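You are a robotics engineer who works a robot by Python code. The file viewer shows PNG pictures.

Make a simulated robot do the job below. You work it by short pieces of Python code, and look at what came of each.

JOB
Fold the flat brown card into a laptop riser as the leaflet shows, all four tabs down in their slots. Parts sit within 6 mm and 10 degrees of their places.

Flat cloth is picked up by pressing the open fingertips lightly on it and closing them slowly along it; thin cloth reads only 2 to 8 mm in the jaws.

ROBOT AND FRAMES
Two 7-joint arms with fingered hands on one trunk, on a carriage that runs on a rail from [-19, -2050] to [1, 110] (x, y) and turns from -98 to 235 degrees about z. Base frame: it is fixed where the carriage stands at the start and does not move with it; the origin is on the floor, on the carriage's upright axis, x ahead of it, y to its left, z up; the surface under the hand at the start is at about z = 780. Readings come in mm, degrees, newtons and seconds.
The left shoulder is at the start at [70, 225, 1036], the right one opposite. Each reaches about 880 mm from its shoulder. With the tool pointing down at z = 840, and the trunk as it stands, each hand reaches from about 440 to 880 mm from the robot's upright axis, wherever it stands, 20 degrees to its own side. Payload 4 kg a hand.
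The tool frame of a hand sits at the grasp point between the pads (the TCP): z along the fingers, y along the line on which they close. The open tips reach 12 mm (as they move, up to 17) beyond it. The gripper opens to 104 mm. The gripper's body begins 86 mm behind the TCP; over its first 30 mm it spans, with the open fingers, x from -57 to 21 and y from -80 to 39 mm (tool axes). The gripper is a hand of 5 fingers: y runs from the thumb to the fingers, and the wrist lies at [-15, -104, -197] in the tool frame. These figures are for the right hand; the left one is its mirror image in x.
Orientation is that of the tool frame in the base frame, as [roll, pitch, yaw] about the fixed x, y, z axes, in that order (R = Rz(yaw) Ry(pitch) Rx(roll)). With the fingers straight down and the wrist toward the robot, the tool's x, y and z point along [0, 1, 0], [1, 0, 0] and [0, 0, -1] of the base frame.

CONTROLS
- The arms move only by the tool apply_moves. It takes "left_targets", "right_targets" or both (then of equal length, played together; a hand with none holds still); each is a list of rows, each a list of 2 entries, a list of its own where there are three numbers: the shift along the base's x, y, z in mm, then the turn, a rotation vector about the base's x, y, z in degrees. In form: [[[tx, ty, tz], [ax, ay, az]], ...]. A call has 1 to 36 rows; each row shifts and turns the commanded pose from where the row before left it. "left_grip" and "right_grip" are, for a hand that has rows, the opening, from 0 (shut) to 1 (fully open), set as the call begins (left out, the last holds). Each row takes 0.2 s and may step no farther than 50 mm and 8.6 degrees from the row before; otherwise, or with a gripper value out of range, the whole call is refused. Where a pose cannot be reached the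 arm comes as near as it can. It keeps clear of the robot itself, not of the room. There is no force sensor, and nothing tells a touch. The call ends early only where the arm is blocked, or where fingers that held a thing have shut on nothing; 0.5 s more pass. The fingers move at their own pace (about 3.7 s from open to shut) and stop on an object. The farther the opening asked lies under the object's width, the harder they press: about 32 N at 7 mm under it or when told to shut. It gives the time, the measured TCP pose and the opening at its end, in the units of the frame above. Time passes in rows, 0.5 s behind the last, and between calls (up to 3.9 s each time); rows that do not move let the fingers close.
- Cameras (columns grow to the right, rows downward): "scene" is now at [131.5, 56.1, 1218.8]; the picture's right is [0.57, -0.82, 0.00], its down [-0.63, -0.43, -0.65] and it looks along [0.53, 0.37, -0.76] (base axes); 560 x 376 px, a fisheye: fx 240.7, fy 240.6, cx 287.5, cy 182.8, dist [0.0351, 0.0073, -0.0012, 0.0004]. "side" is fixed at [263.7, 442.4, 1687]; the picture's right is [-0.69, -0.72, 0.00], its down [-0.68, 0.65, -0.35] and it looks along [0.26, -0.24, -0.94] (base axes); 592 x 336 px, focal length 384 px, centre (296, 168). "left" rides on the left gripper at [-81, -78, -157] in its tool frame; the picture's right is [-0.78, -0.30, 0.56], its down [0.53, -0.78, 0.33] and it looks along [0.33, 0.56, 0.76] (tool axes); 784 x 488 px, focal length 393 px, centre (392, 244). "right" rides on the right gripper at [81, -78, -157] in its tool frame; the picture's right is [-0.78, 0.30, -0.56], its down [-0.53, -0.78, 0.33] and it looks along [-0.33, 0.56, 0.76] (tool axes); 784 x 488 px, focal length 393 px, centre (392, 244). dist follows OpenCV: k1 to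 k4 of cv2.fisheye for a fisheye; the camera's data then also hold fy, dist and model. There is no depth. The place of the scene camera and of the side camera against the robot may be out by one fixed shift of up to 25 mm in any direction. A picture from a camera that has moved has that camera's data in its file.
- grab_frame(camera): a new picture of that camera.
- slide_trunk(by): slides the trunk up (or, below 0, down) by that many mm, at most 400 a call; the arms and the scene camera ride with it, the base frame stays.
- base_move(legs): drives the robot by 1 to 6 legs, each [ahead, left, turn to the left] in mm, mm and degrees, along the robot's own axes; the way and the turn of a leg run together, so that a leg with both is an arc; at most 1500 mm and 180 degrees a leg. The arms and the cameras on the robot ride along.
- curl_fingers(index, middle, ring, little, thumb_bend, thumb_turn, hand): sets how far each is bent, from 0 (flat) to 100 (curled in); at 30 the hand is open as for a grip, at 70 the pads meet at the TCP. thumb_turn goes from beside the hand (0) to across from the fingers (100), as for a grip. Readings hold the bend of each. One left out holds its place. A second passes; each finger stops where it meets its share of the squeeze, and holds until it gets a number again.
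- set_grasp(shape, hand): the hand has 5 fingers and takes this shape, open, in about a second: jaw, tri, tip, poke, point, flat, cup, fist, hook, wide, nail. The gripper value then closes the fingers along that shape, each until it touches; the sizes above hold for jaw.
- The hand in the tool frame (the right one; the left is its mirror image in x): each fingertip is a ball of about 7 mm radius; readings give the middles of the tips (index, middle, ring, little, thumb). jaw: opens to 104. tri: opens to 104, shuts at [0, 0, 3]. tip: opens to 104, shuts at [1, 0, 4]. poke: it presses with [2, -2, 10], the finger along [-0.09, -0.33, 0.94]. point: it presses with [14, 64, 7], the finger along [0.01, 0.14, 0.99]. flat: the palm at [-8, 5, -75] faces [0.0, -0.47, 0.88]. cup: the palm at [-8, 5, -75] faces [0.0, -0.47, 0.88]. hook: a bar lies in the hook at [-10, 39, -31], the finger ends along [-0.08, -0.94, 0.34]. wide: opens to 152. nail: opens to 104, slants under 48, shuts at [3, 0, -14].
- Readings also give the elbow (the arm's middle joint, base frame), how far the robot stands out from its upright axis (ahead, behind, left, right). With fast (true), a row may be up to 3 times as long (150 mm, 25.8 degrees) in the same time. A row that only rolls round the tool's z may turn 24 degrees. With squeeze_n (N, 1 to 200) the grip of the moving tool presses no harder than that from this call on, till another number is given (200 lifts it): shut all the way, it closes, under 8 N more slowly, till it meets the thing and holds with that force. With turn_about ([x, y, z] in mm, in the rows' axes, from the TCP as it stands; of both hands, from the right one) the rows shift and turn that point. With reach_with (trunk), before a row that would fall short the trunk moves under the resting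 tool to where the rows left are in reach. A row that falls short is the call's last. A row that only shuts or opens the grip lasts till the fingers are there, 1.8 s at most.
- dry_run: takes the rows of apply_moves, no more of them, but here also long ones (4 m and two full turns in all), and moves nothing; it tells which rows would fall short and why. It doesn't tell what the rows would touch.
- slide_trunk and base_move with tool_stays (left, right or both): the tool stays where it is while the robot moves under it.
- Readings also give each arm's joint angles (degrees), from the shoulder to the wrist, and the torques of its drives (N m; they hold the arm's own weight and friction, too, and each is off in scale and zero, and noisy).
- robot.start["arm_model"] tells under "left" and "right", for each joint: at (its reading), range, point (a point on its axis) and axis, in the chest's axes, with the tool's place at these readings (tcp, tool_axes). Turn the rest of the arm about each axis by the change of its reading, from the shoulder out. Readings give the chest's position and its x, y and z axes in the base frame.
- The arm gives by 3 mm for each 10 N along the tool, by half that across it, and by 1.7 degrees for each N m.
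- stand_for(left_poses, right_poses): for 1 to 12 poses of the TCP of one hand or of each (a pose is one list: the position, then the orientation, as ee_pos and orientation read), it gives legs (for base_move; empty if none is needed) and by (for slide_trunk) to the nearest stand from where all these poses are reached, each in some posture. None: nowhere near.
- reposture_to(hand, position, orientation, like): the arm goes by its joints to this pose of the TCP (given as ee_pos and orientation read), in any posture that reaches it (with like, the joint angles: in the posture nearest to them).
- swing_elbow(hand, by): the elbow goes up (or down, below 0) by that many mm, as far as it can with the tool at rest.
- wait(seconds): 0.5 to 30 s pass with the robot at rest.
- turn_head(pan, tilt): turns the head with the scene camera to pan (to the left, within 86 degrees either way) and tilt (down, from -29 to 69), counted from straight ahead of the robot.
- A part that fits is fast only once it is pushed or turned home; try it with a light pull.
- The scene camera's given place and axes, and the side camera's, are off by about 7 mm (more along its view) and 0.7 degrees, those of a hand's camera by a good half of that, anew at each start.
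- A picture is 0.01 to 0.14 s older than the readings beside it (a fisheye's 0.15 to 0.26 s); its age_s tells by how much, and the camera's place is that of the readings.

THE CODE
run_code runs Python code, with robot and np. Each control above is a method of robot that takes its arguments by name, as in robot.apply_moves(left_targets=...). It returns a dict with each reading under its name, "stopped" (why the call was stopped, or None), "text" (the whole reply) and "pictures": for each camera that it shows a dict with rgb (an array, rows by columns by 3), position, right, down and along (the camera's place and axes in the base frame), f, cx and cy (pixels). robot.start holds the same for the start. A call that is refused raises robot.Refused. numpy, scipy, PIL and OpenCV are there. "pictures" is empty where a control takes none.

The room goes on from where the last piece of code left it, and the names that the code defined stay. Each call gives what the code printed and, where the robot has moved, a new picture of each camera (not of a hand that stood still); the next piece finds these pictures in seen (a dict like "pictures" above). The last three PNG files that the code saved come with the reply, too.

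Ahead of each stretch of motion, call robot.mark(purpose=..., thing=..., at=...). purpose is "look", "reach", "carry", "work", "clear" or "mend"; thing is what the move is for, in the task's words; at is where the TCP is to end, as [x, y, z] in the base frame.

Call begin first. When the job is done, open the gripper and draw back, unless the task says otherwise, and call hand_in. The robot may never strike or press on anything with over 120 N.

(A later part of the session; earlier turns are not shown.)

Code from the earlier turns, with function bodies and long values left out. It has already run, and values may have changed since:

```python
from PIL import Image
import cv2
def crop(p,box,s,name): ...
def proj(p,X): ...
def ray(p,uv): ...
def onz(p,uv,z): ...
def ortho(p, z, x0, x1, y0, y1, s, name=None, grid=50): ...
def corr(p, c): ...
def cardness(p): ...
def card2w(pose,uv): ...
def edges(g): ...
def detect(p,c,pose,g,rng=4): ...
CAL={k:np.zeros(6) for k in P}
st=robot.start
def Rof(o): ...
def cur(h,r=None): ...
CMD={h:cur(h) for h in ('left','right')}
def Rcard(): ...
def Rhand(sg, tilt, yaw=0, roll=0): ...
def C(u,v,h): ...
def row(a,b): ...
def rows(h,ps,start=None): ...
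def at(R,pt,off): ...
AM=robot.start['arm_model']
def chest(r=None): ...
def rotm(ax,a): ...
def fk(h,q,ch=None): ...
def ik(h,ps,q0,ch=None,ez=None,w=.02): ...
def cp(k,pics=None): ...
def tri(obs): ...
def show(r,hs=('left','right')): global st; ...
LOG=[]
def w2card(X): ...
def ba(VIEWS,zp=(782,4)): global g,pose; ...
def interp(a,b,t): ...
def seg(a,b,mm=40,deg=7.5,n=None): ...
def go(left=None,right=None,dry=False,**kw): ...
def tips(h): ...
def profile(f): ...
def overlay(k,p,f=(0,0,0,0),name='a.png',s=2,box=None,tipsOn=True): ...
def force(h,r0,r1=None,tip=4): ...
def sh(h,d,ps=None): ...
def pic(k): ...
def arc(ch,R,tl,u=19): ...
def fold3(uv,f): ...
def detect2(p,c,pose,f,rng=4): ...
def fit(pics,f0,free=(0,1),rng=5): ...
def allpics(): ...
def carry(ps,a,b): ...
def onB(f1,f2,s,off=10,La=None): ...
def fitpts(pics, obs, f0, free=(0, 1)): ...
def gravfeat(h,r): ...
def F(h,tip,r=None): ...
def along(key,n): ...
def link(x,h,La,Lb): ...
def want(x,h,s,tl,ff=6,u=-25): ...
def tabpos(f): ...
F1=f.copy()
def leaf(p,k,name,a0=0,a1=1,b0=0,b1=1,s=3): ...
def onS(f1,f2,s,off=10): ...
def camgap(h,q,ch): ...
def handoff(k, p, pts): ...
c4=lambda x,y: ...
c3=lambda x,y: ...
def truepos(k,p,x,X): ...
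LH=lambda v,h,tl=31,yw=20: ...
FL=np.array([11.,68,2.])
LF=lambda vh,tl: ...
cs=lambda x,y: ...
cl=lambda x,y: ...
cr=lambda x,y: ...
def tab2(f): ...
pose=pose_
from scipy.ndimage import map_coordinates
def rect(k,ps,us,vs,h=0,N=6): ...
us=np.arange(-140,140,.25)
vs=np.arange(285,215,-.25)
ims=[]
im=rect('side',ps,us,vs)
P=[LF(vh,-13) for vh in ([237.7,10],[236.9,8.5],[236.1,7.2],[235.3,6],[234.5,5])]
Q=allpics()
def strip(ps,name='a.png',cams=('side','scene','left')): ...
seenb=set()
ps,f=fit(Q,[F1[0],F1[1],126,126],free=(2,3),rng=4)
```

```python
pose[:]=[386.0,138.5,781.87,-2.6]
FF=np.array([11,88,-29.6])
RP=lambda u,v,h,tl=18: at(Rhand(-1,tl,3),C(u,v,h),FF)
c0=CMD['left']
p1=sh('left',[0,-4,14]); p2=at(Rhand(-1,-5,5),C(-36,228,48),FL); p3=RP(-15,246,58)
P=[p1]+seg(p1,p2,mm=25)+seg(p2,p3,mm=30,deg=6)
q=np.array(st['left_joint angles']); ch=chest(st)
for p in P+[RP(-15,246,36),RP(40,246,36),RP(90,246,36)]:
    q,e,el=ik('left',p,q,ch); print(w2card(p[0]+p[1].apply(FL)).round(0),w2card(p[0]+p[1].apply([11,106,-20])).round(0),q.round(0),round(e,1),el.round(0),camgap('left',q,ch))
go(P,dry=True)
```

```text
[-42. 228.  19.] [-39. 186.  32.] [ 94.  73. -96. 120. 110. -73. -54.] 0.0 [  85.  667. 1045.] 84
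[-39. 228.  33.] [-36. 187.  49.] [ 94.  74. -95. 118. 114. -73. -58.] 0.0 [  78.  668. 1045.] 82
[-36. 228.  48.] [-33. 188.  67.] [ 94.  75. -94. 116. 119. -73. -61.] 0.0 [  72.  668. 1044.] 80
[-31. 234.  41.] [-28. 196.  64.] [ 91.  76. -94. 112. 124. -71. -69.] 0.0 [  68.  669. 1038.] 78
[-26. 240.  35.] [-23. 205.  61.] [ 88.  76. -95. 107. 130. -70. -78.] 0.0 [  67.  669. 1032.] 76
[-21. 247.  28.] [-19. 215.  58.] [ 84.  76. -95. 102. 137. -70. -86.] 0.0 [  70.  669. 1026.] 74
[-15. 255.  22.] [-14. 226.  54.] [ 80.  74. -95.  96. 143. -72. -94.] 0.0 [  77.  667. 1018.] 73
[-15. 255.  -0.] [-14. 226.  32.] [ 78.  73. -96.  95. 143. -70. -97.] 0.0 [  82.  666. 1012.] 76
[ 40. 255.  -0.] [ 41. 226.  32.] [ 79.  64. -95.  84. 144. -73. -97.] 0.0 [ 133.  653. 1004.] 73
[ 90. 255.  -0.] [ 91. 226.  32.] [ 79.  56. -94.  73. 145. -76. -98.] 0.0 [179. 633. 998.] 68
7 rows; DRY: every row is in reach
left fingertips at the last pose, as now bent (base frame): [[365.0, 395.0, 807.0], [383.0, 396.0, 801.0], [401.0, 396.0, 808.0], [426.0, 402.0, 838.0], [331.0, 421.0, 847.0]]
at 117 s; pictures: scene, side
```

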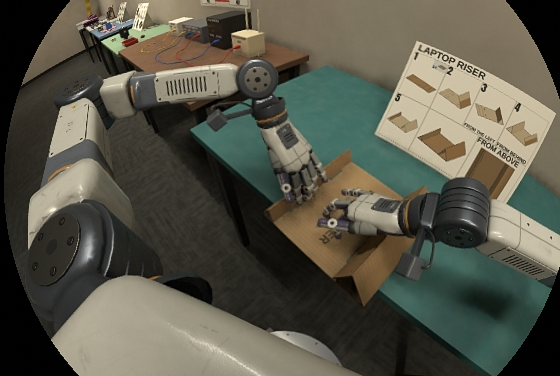

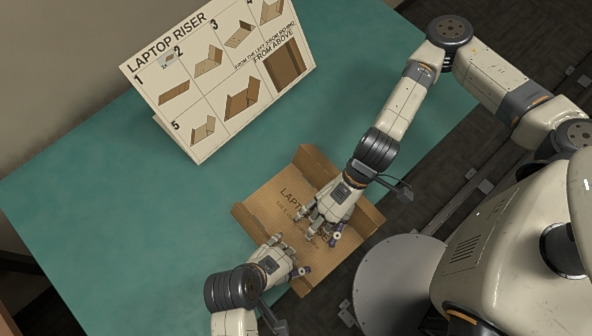

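```python
for l in LOG:
    print(l['clock'],camgap('left',np.array(l['left_joint angles']),chest(l)),np.round(l['left_joint angles'][4:]),camgap('right',np.array(l['right_joint angles']),chest(l)),l['stopped'])
print(AM['left']['range'])
```

```text
6.0 107 [  89. -104.   31.] 99 None
7.8 107 [  89. -104.   31.] 99 None
8.8 107 [  89. -104.   31.] 99 None
11.7 55 [101. -95. -61.] 101 None
13.0 79 [122. -69. -71.] 101 None
14.1 80 [121. -68. -72.] 102 None
14.8 80 [121. -68. -73.] 102 None
15.7 80 [121. -68. -73.] 102 None
17.5 80 [122. -68. -74.] 102 None
19.0 79 [122. -68. -75.] 102 None
22.2 80 [122. -68. -74.] 104 None
25.1 80 [122. -68. -75.] 105 None
27.0 79 [122. -68. -75.] 105 None
27.0 79 [122. -68. -75.] 105 None
28.3 79 [122. -68. -75.] 105 None
30.8 77 [135. -68. -89.] 107 None
33.6 77 [135. -68. -90.] 107 None
37.8 77 [135. -68. -90.] 107 None
37.8 77 [135. -68. -90.] 107 None
37.8 77 [135. -68. -90.] 107 None
40.6 50 [ 138.  -90. -101.] 107 None
41.5 50 [ 138.  -90. -101.] 107 None
41.5 50 [ 138.  -90. -101.] 107 None
49.3 50 [ 137.  -90. -101.] 107 None
49.3 50 [ 137.  -90. -101.] 107 None
50.7 50 [ 138.  -90. -101.] 107 None
52.0 50 [ 138.  -90. -101.] 107 None
53.4 50 [ 138.  -90. -101.] 107 None
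56.1 50 [ 138.  -90. -101.] 107 None
56.1 50 [ 138.  -90. -101.] 107 None
57.5 50 [ 138.  -90. -101.] 107 None
59.2 50 [ 138.  -90. -101.] 107 None
61.1 50 [ 138.  -90. -101.] 107 None
64.3 50 [ 138.  -90. -101.] 107 None
66.6 23 [ 136. -114.  -99.] 107 None
68.4 23 [ 136. -114.  -99.] 107 None
71.2 57 [ 152.  -85. -103.] 107 None
73.4 61 [144. -80. -92.] 107 None
75.8 61 [144. -80. -92.] 107 None
79.0 61 [144. -80. -92.] 107 None
82.2 75 [142. -69. -82.] 107 None
82.2 75 [142. -69. -82.] 107 None
83.7 75 [141. -69. -81.] 107 None
86.2 71 [142. -73. -80.] 107 None
86.2 71 [142. -73. -80.] 107 None
89.4 84 [136. -64. -72.] 107 None
91.1 87 [137. -61. -74.] 107 None
91.1 87 [137. -61. -74.] 107 None
93.5 75 [137. -70. -79.] 107 None
95.8 83 [139. -64. -76.] 107 None
95.8 83 [139. -64. -76.] 107 None
97.1 84 [138. -64. -76.] 107 None
97.1 84 [138. -64. -76.] 107 None
99.7 27 [ 127. -100.  -83.] 107 None
104.9 52 [145. -87. -97.] 107 None
104.9 52 [145. -87. -97.] 107 None
107.9 81 [134. -65. -81.] 107 None
111.3 85 [129. -63. -76.] 107 None
111.3 85 [129. -63. -76.] 107 None
111.3 85 [129. -63. -76.] 107 None
113.7 83 [117. -68. -64.] 107 None
115.7 84 [110. -72. -56.] 107 None
117.2 84 [110. -71. -56.] 107 None
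[[-66.0, 170.0], [-23.0, 147.0], [-147.0, 147.0], [2.0, 144.0], [-164.0, 164.0], [-115.0, 115.0], [-172.0, 172.0]]
at 117 s; pictures: none, as the robot has not moved
```

```python
p1=sh('left',[0,-2,14]); p2=at(Rhand(-1,-3,5),C(-33,232,46),FL)
P=[p1]+seg(p1,p2,mm=18)
robot.mark(purpose="reach",thing="ridge of the low tube",at=P[-1][0].tolist())
r=go(P,left_grip=1)
print(F('left',1))
Q=allpics(); strip(pose)
crop(Q['scene'],(250,135,370,235),9,'c.png')
```

```text
t 118.4 stopped None chest z 1035.3
left [351.4 440.7 835.3] err [1.67 1.66 1.87] rot err [-0.19 -0.21 -0.  ] gap 95.8 bend [1.0, 0.0, 0.0, 1.0, 71.0, 0.0]
   tips [[-12.1, 95.6, -24.3], [11.5, 103.9, -16.7], [33.0, 97.9, -23.7], [52.9, 74.4, -36.2], [-39.6, 56.3, -46.9]]
   tips card [[-52.0, 203.0, 73.0], [-27.7, 197.1, 65.1], [-6.8, 204.6, 72.4], [10.9, 229.1, 86.1], [-82.8, 238.6, 97.4]]
   q [95.1, 75.9, -95.9, 114.6, 121.1, -72.0, -64.5] tau [10.17, -1.41, 6.14, -0.01, 0.68, 0.3, 0.13] elbow [72.6, 670.7, 1042.6]
[-0.19  0.85  0.47]
at 118 s; pictures: scene, left, side, a.png, c.png
```

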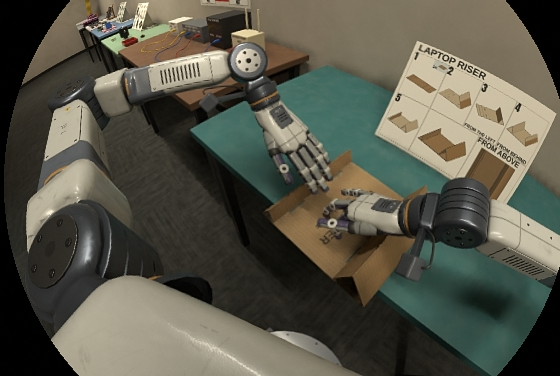

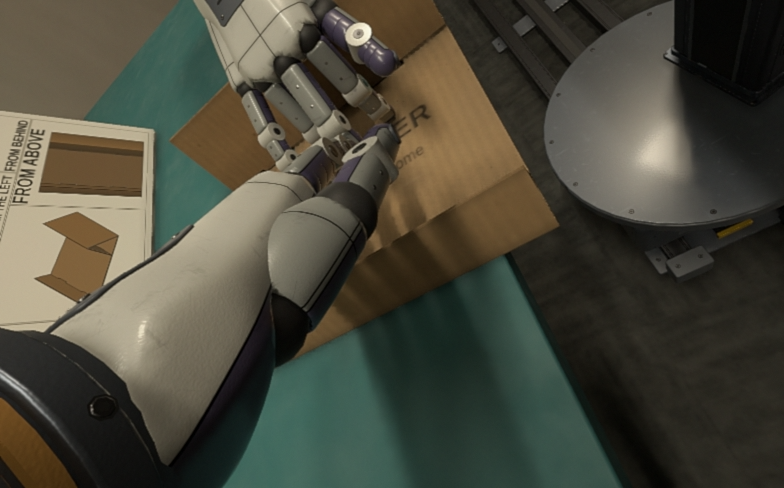

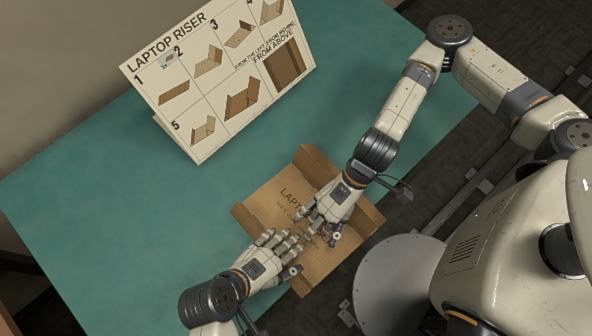

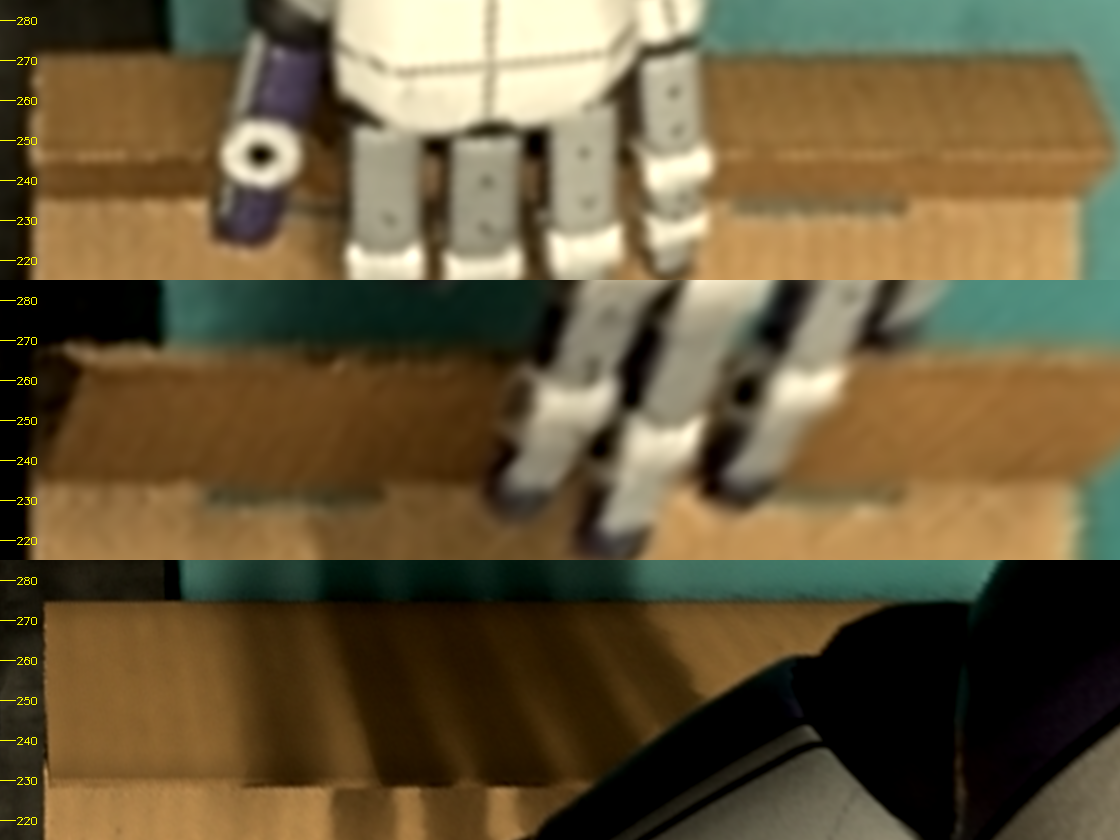

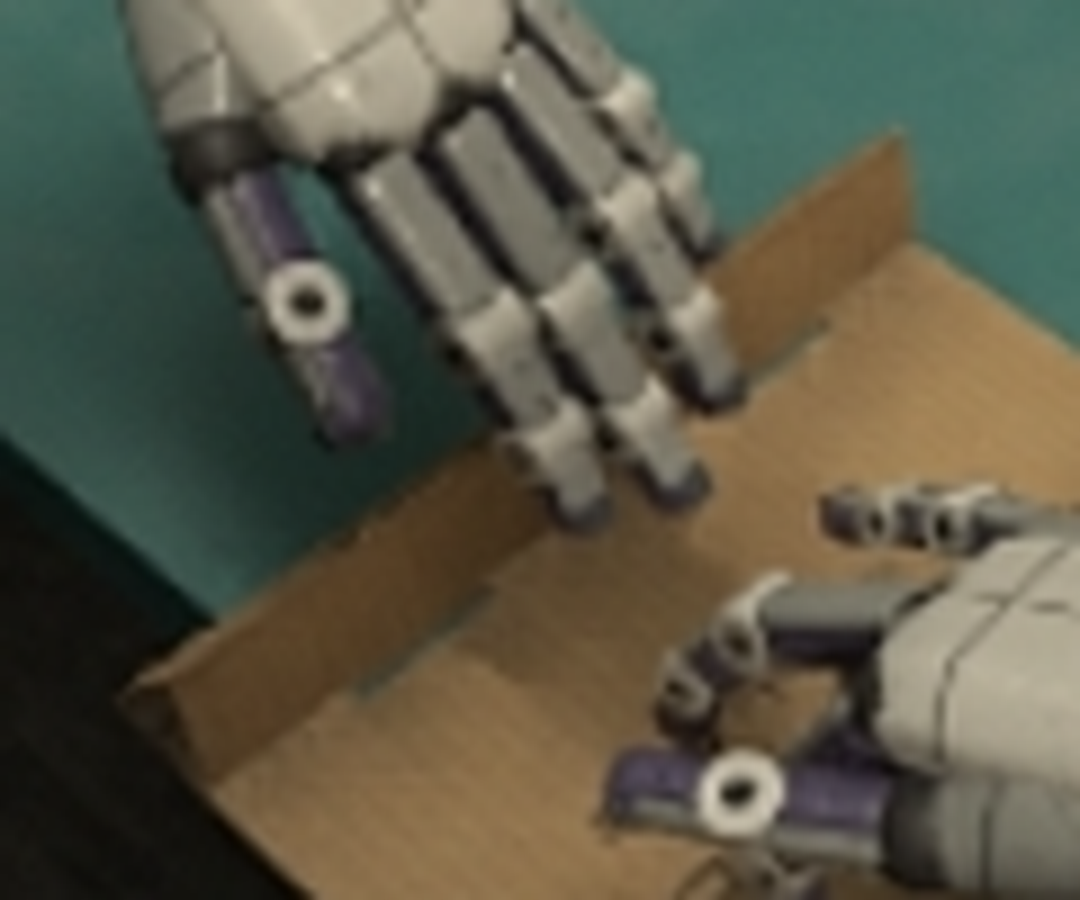

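```python
p3=RP(-12,247,50); p4=RP(-12,247,34)
P=seg(CMD['left'],p3,mm=30,deg=7)+seg(p3,p4,n=4)
robot.mark(purpose="work",thing="press the low tube's tabs home",at=P[-1][0].tolist())
r=go(P)
print(F('left',1),F('right',0))
Q=allpics(); strip(pose)
crop(Q['right'],(300,0,520,180),5,'b.png'); crop(Q['scene'],(250,135,370,235),9,'c.png')
```

```text
t 120.5 stopped None chest z 1035.3
left [373.5 458.  761.4] err [-0.2  -2.26  0.87] rot err [-0.3 -0.3  0.1] gap 95.8 bend [0.0, 0.0, 0.0, 1.0, 70.0, 0.0]
   tips [[-11.9, 96.9, -26.6], [10.6, 106.6, -20.1], [32.8, 99.0, -25.1], [52.9, 74.4, -36.2], [-39.4, 57.2, -46.9]]
   tips card [[-34.6, 234.4, 35.1], [-11.5, 224.4, 32.1], [10.1, 234.4, 34.6], [28.7, 262.3, 37.5], [-64.5, 276.9, 41.8]]
   q [78.3, 73.2, -96.2, 94.9, 143.6, -69.8, -97.3] tau [9.79, 2.25, 4.77, -0.15, 0.23, -0.18, -0.01] elbow [88.3, 669.2, 1012.0]
[ 0.52 -0.55  3.16] [ 3.18 -1.02 34.38]
at 121 s; pictures: scene, left, side, a.png, b.png, c.png
```

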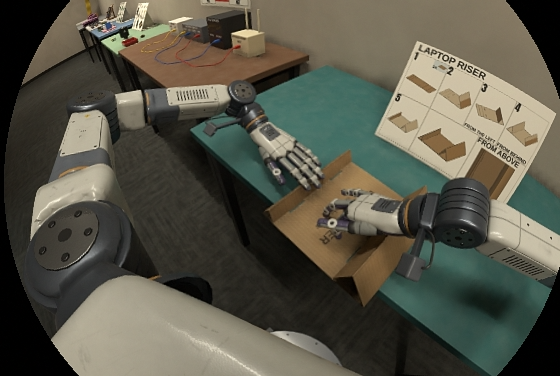

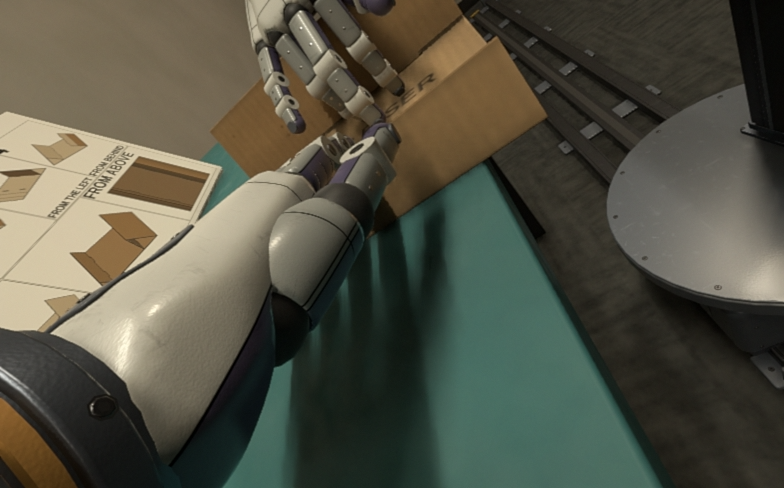

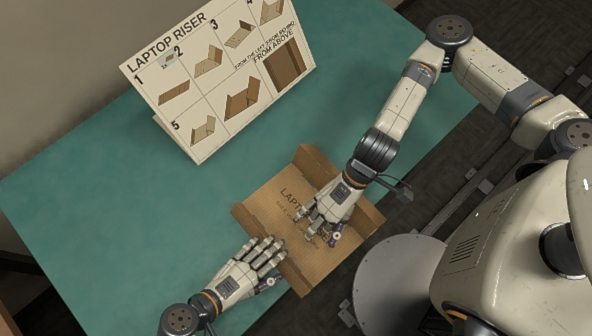

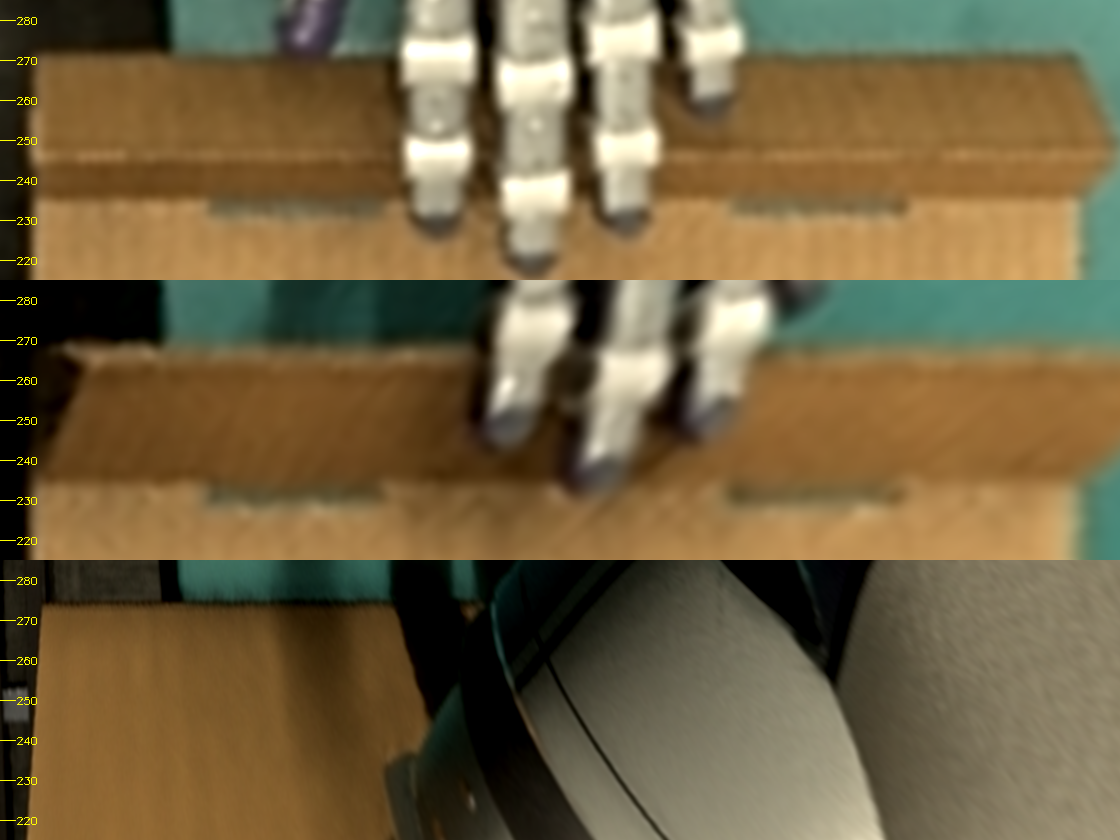

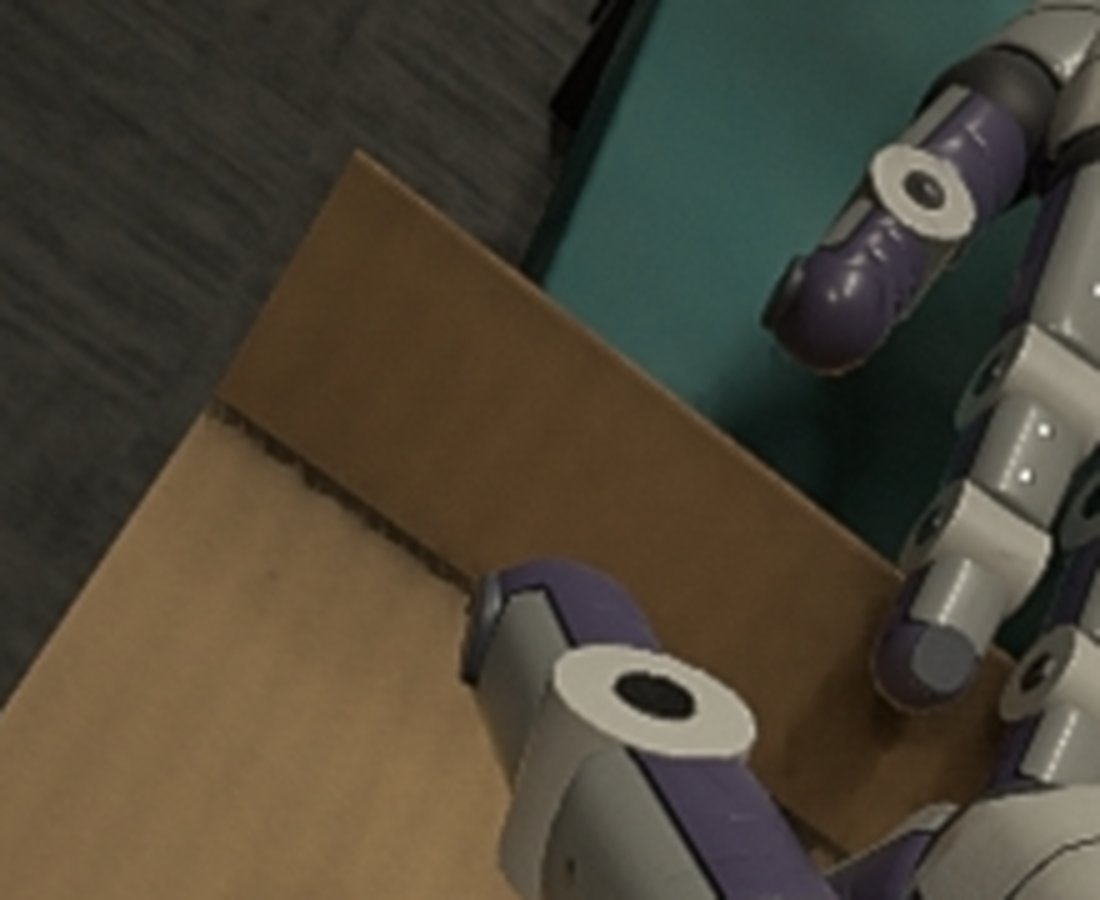

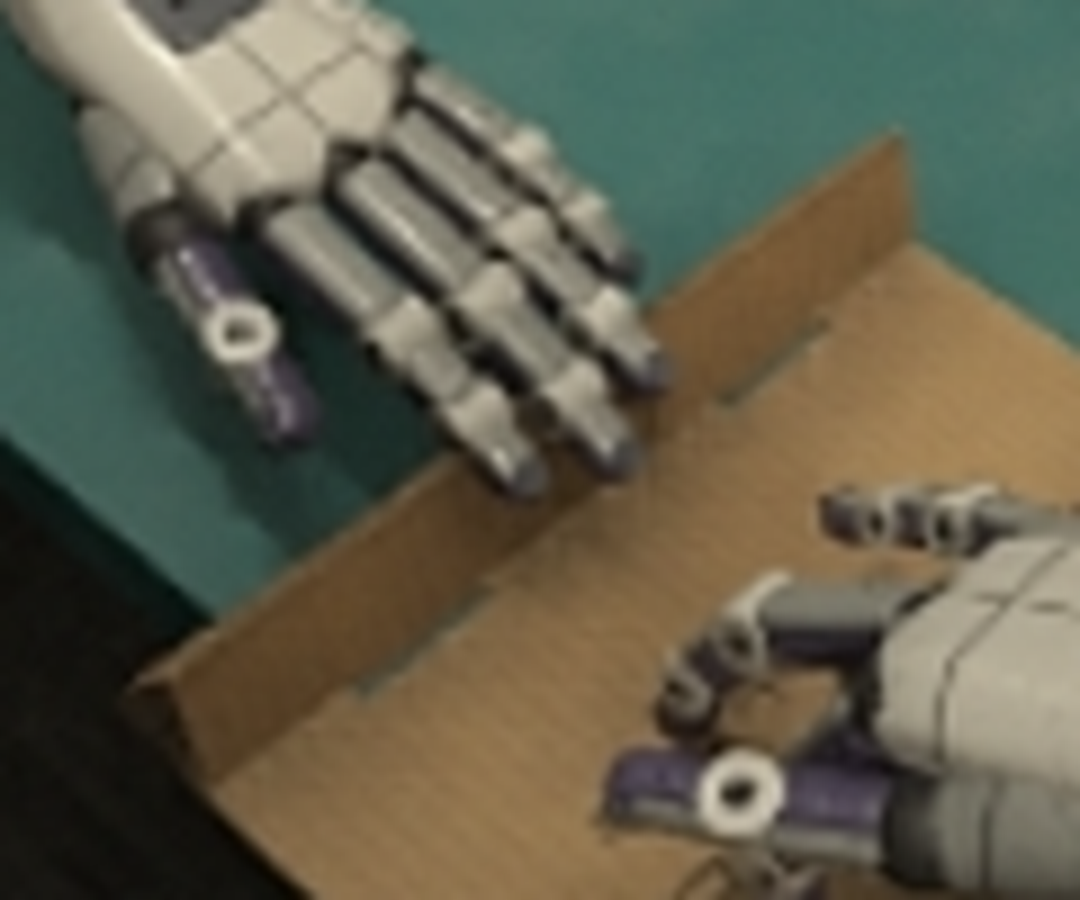

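```python
p5=RP(-12,247,27.5)
PL=seg(CMD['left'],p5,n=2)
r0=CMD['right']; r1=sh('right',[0,0,25]); r2=sh('right',[0,-5,70]); r3=sh('right',[0,-20,115]); r4=sh('right',[0,-60,140])
PR=[r0,r0,r1,r2,r3,r4]
robot.mark(purpose="work",thing="press the low tube's tabs home; the right hand lets go of the card",at=p5[0].tolist())
r=go(PL,PR)
print(F('left',1),F('right',0))
Q=allpics(); strip(pose)
crop(Q['scene'],(250,135,450,320),5,'c.png')
```

```text
t 123.1 stopped None chest z 1037.1
left [375.7 457.7 760.4] err [ 2.   -2.56  6.37] rot err [-1.5  -0.71 -0.21] gap 0.0 bend [0.0, 0.0, 0.0, 1.0, 70.0, 0.0]
   tips [[-11.9, 97.1, -25.1], [11.1, 107.4, -21.0], [33.3, 98.5, -24.3], [52.9, 74.4, -36.2], [-39.4, 57.2, -46.9]]
   tips card [[-33.3, 234.7, 34.5], [-9.8, 224.8, 34.3], [11.9, 235.4, 34.7], [30.2, 263.0, 38.1], [-63.0, 278.2, 41.3]]
   q [77.4, 72.9, -95.8, 94.1, 144.9, -70.2, -99.1] tau [6.33, 3.88, 1.47, -2.47, -2.47, 0.54, 0.04] elbow [85.5, 667.9, 1005.9]
right [334.4 171.9 913.7] err [-0.22 -1.14 -2.67] rot err [ 0.1  -0.1   0.24] gap 53.9 bend [53.0, 20.0, 52.0, 1.0, 34.0, 22.0]
   tips [[6.4, 27.5, 5.6], [-10.9, 75.7, 0.4], [-27.4, 31.6, 0.4], [-54.9, 74.8, -35.6], [40.3, 57.2, -47.3]]
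   tips card [[-60.2, 58.5, 126.8], [-43.0, 106.8, 130.6], [-26.1, 62.9, 129.1], [3.9, 106.4, 162.7], [-89.8, 87.8, 182.5]]
   q [89.3, 35.7, -74.3, 129.5, 92.5, -65.5, 19.5] tau [19.47, -2.11, 5.58, 0.13, -0.08, 1.0, -0.11] elbow [422.7, -240.4, 1036.8]
[-0.4  -3.76 13.42] [ 0.66 -2.16  1.67]
at 123 s; pictures: scene, right, left, side, a.png, c.png
```

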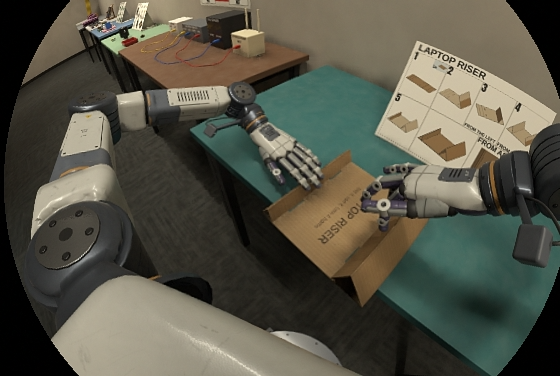

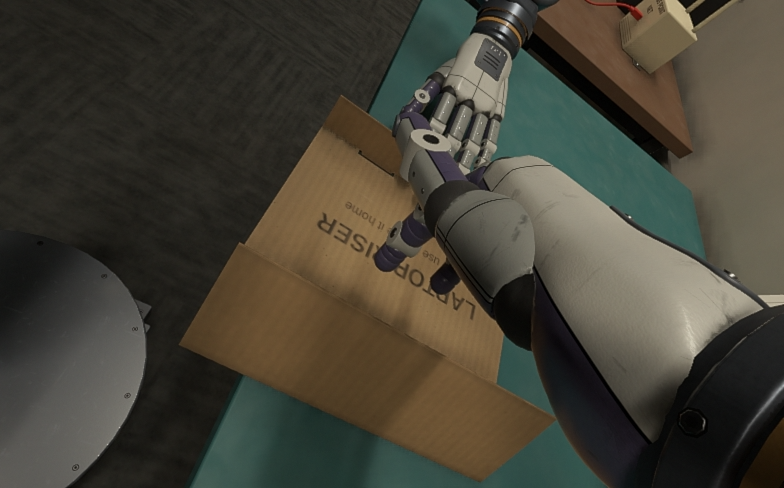

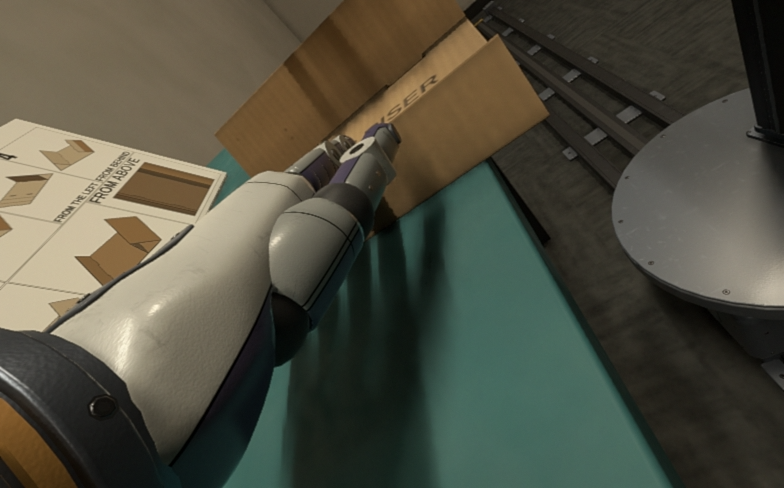

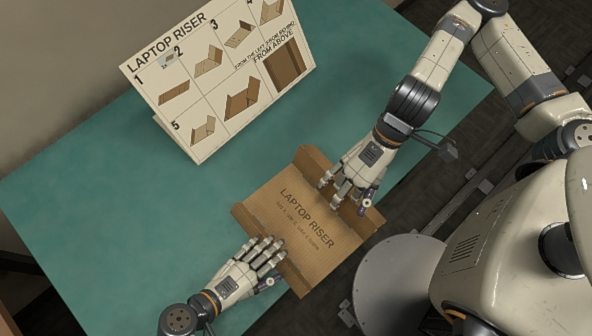

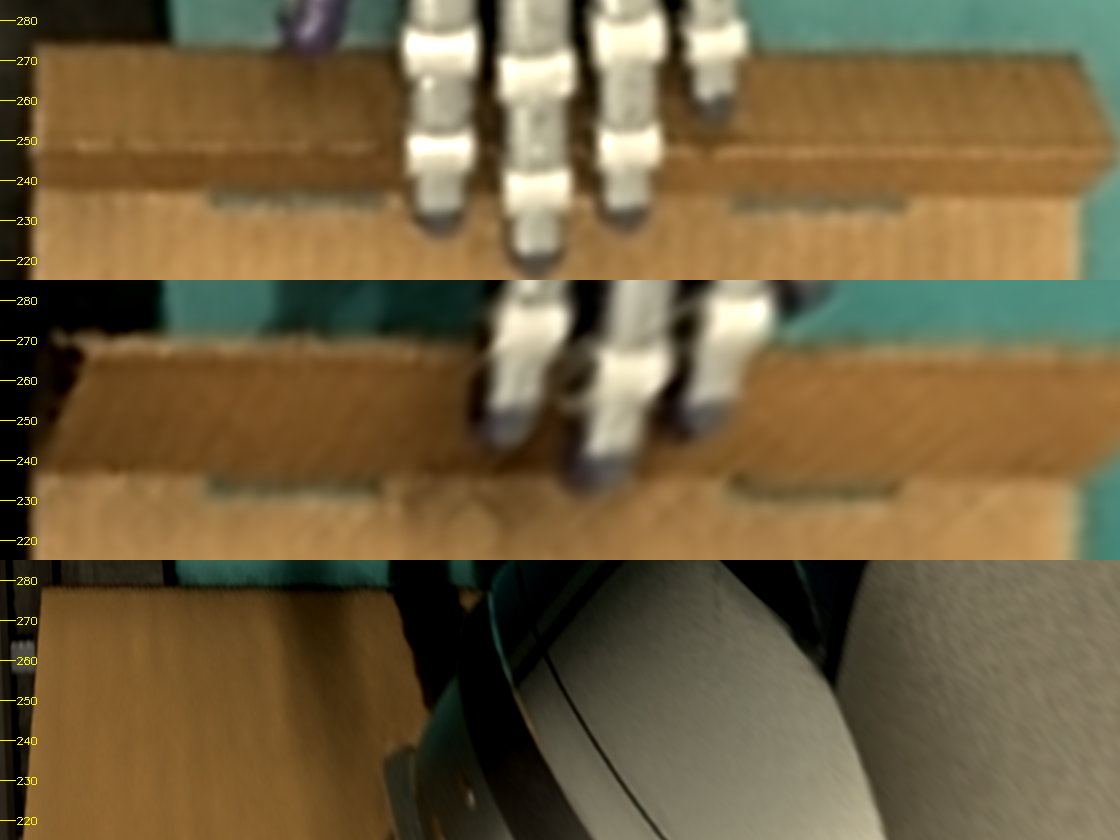

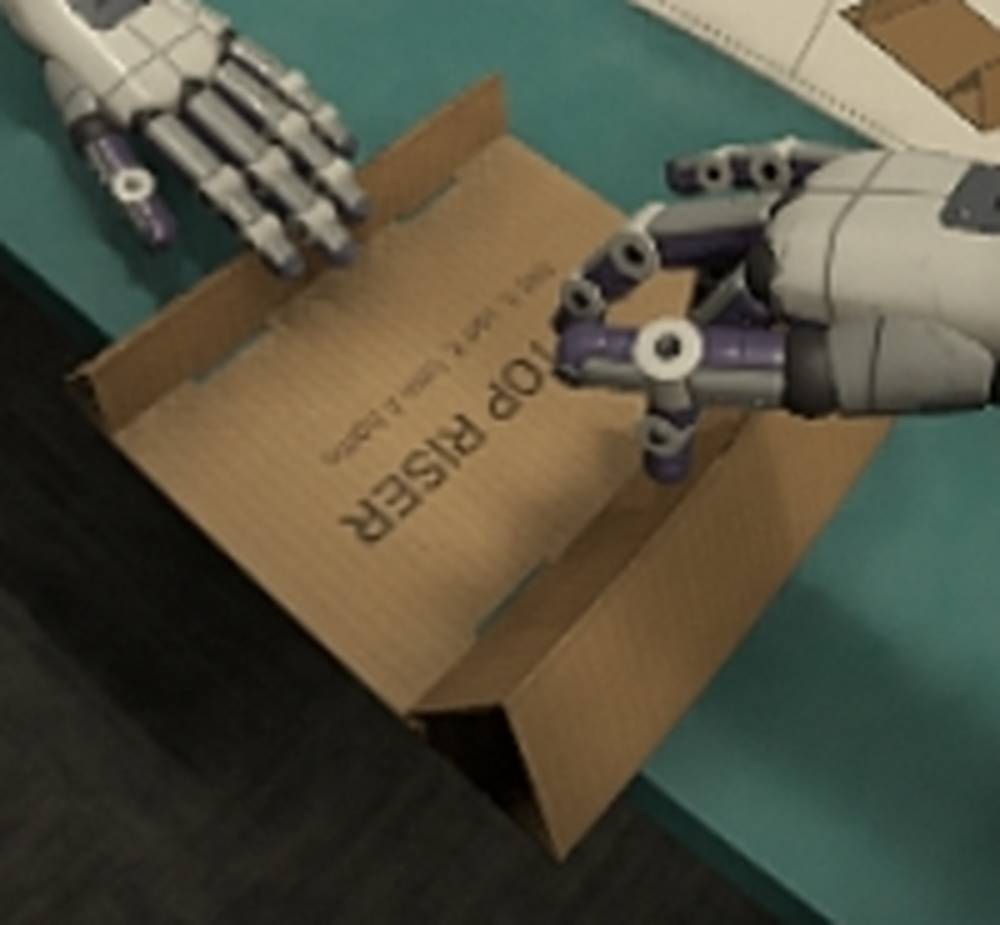

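```python
tg=pose.copy(); tg[0]+=106; tg[3]+=2.6
e=carry(sh('left',[0,0,1.5]),pose,tg)
ts=[.05,.15,.3,.45,.6,.75,.88,.96,1]
PL=[interp(CMD['left'],e,t) for t in ts]
re=sh('right',[10,-150,40]); PR=[interp(CMD['right'],re,t) for t in ts]
q=np.array(st['left_joint angles']); ch=chest(st)
for p in PL[::4]:
    q,er,el=ik('left',p,q,ch); print(q.round(0),round(er,1),el.round(0),camgap('left',q,ch))
q=np.array(st['right_joint angles'])
for p in PR[::4]:
    q,er,el=ik('right',p,q,ch); print(q.round(0),round(er,1),el.round(0),camgap('right',q,ch))
go(PL,PR,dry=True)
```

```text
[ 78.  72. -96.  94. 143. -70. -98.] 0.0 [  90.  666. 1009.] 77
[ 78.  65. -96.  84. 145. -71. -97.] 0.0 [ 133.  655. 1003.] 75
[ 79.  59. -95.  76. 145. -72. -97.] 0.0 [164. 642. 998.] 73
[ 90.  37. -74. 130.  94. -66.  19.] 0.0 [ 420. -247. 1040.] 107
[ 89.  53. -67. 135. 106. -69.   8.] 0.0 [ 369. -329. 1041.] 107
[ 89.  66. -62. 136. 116. -72.  -2.] 0.0 [ 316. -380. 1042.] 107
9 rows; DRY: every row is in reach
left fingertips at the last pose, as now bent (base frame): [[458.0, 376.0, 809.0], [482.0, 366.0, 807.0], [503.0, 377.0, 808.0], [523.0, 403.0, 813.0], [428.0, 419.0, 817.0]]
right fingertips at the last pose, as now bent (base frame): [[331.0, 50.0, 951.0], [352.0, 98.0, 955.0], [366.0, 53.0, 954.0], [399.0, 95.0, 988.0], [304.0, 81.0, 1007.0]]
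at 123 s; pictures: scene, side
```

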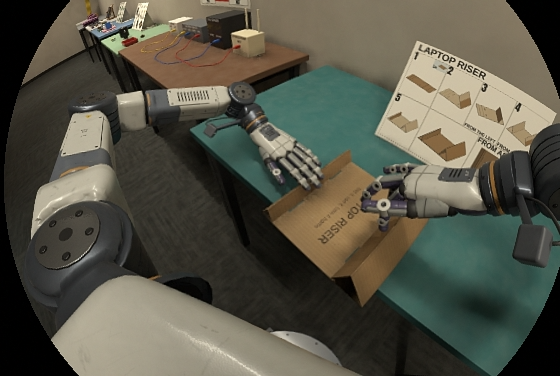

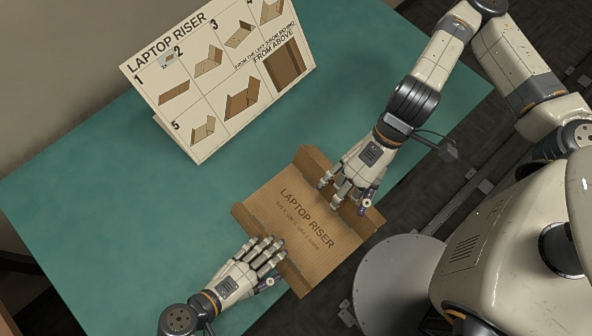

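```python
robot.mark(purpose="carry",thing="laptop riser, back onto the table",at=PL[-1][0].tolist())
r=go(PL,PR,right_grip=1)
print(F('left',1))
Q=allpics()
f=np.array([F1[0],F1[1],127,123])
old=pose.copy(); pose[:]=tg
overlay('side',Q['side'],f,'a.png',4,(150,60,420,330)); overlay('scene',Q['scene'],f,'b.png',4,(230,80,500,320))
```

```text
t 125.5 stopped None chest z 1035.4
left [466.6 460.3 759.4] err [1.49 0.93 3.87] rot err [-1.27 -0.56 -0.51] gap 95.9 bend [1.0, 0.0, 0.0, 1.0, 70.0, 0.0]
   tips [[-11.3, 95.2, -24.6], [10.7, 106.3, -19.7], [33.1, 96.2, -23.9], [52.9, 74.4, -36.2], [-39.4, 57.2, -46.9]]
   tips card [[61.5, 242.7, 32.1], [84.4, 232.6, 31.3], [105.8, 245.5, 32.2], [123.3, 271.8, 36.7], [29.5, 283.2, 40.4]]
   q [80.1, 58.9, -97.0, 75.8, 147.8, -72.9, -99.1] tau [12.7, 2.14, 3.75, -0.99, -0.7, 0.8, 0.23] elbow [166.3, 645.4, 999.9]
right [337.6  22.6 957.1] err [-0.21 -0.14  0.73] rot err [ 0.1  -0.1   0.24] gap 95.9 bend [1.0, 0.0, 0.0, 1.0, 32.0, 0.0]
   tips [[12.2, 96.7, -25.1], [-11.3, 105.4, -19.1], [-31.5, 98.9, -23.5], [-54.9, 74.8, -35.6], [41.2, 56.1, -47.0]]
   tips card [[-54.1, -21.4, 201.4], [-31.3, -12.5, 193.5], [-10.7, -18.8, 196.1], [13.9, -42.6, 206.1], [-80.7, -62.3, 225.7]]
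   q [88.4, 65.4, -61.5, 136.4, 116.3, -72.1, -1.9] tau [15.19, -1.69, 4.87, -0.41, 0.2, 0.89, -0.1] elbow [318.6, -380.6, 1039.9]
[-2.53 -0.65  7.34]
at 125 s; pictures: scene, right, left, side, a.png, b.png
```

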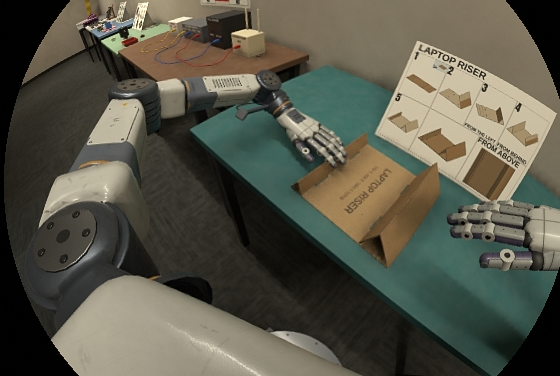

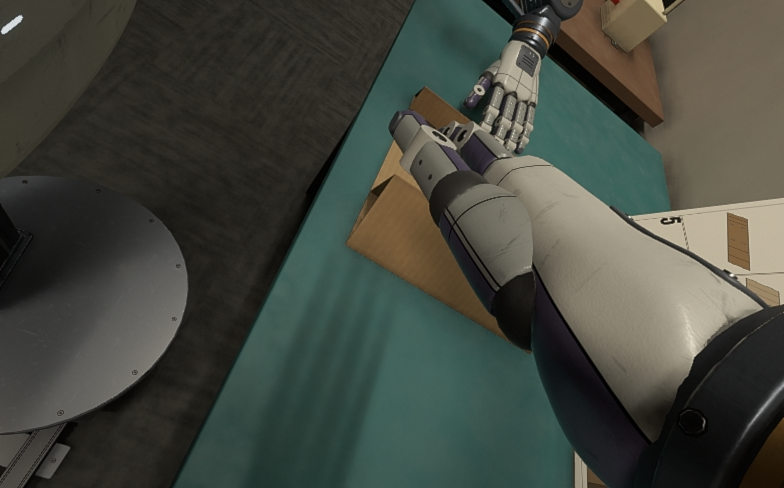

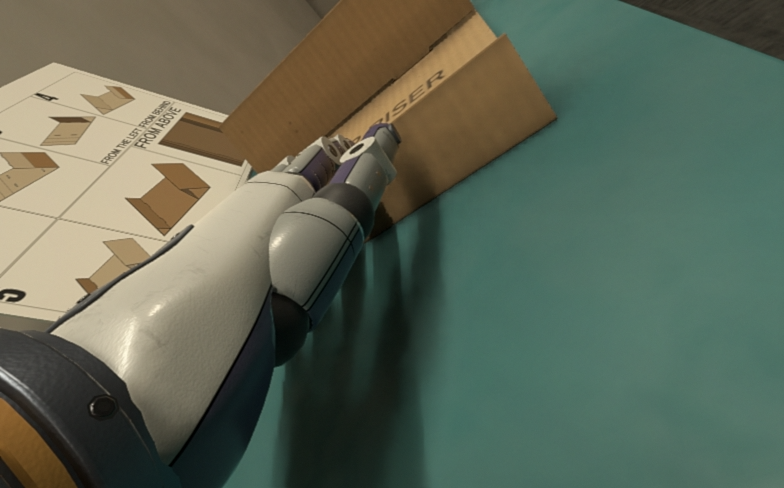

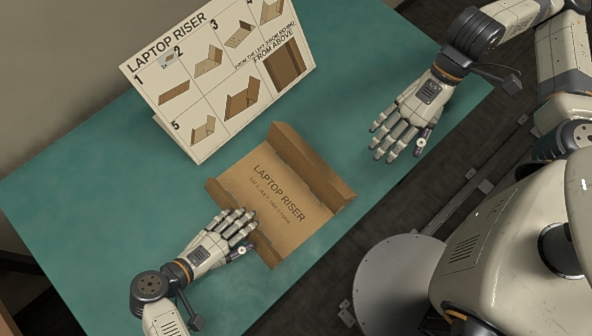

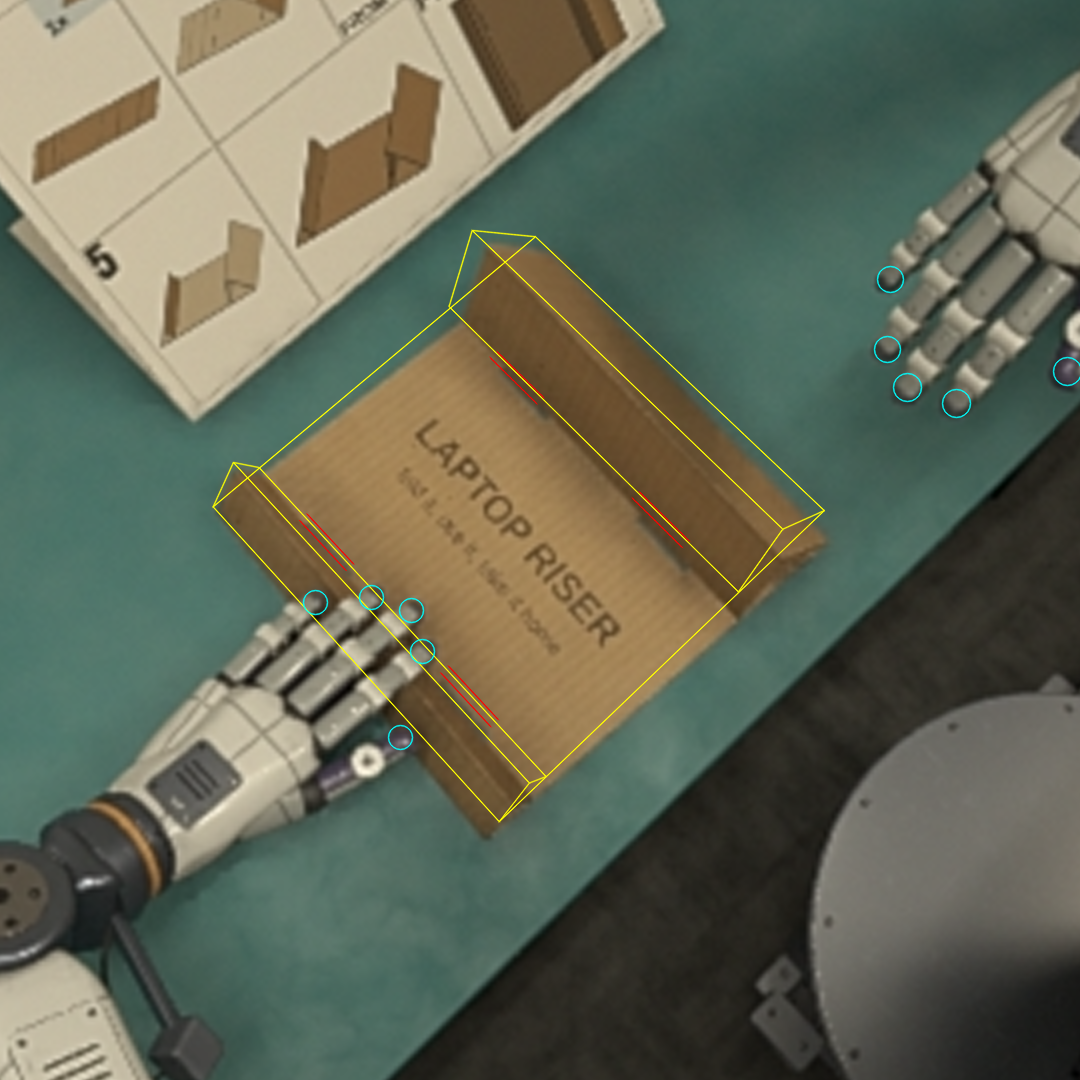

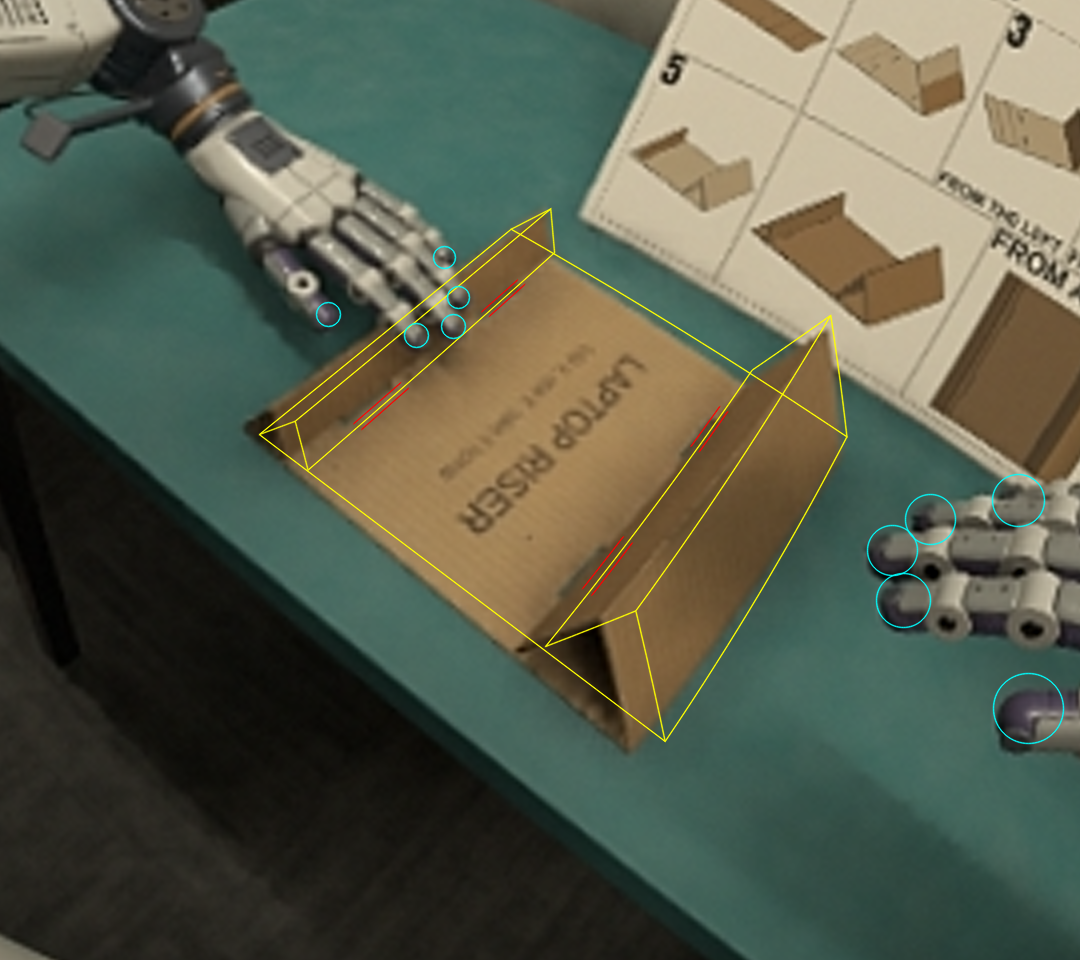

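```python
PL=[sh('left',d) for d in ([0,0,12],[0,3,38],[-15,15,72],[-40,30,102],[-70,42,122],[-90,50,130])]
q=np.array(st['left_joint angles']); ch=chest(st)
gaps=[]
for p in PL:
    q,er,el=ik('left',p,q,ch); gaps.append(camgap('left',q,ch))
print(gaps,q.round(0),el.round(0))
if min(gaps)>=50:
    robot.mark(purpose="clear",thing="laptop riser",at=PL[-1][0].tolist())
    r=go(PL)
    Q=allpics()
    pose[:]=[479,147,781.87,-2]
    ps,f=fit({k:Q[k] for k in ('scene','side')},[F1[0],F1[1],127,123],free=(0,1,2,3),rng=5); pose[:]=ps
    crop(Q['side'],(190,105,370,285),6,'a.png'); crop(Q['scene'],(280,120,460,280),6,'b.png'); crop(Q['left'],(100,0,600,320),3,'c.png')
```

```text
[72, 69, 64, 59, 55, 53] [ 94.  78. -94.  92. 146. -84. -86.] [  61.  672. 1040.]
t 128.0 stopped None chest z 1036.7
left [374.9 508.5 886.6] err [-0.21 -0.87  1.07] rot err [ 0.01 -0.2   0.2 ] gap 0.0 bend [1.0, 0.0, 1.0, 1.0, 70.0, 0.0]
   tips [[-12.3, 93.2, -20.8], [10.7, 106.3, -19.7], [31.5, 97.0, -23.1], [52.9, 74.4, -36.2], [-39.4, 57.2, -46.9]]
   tips card [[-125.0, 287.2, 153.3], [-101.3, 275.7, 156.4], [-81.1, 286.8, 156.8], [-61.2, 313.5, 162.3], [-154.4, 327.9, 166.9]]
   q [93.1, 78.0, -92.8, 92.3, 145.4, -84.1, -85.8] tau [11.55, -0.37, 6.47, -0.04, 1.19, 0.07, 0.09] elbow [61.4, 669.7, 1038.6]
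{'scene': 51, 'side': 71} rms 2.07 pose [475.43 144.43 781.87  -3.25] fold [129.78 123.82 121.19 124.13] profile [[77.2, -3.5], [56.3, 67.6], [0.0, 0.0], [271.2, 0.0], [249.7, 35.6], [235.4, 4.5]]
at 128 s; pictures: scene, left, side, a.png, b.png, c.png
```

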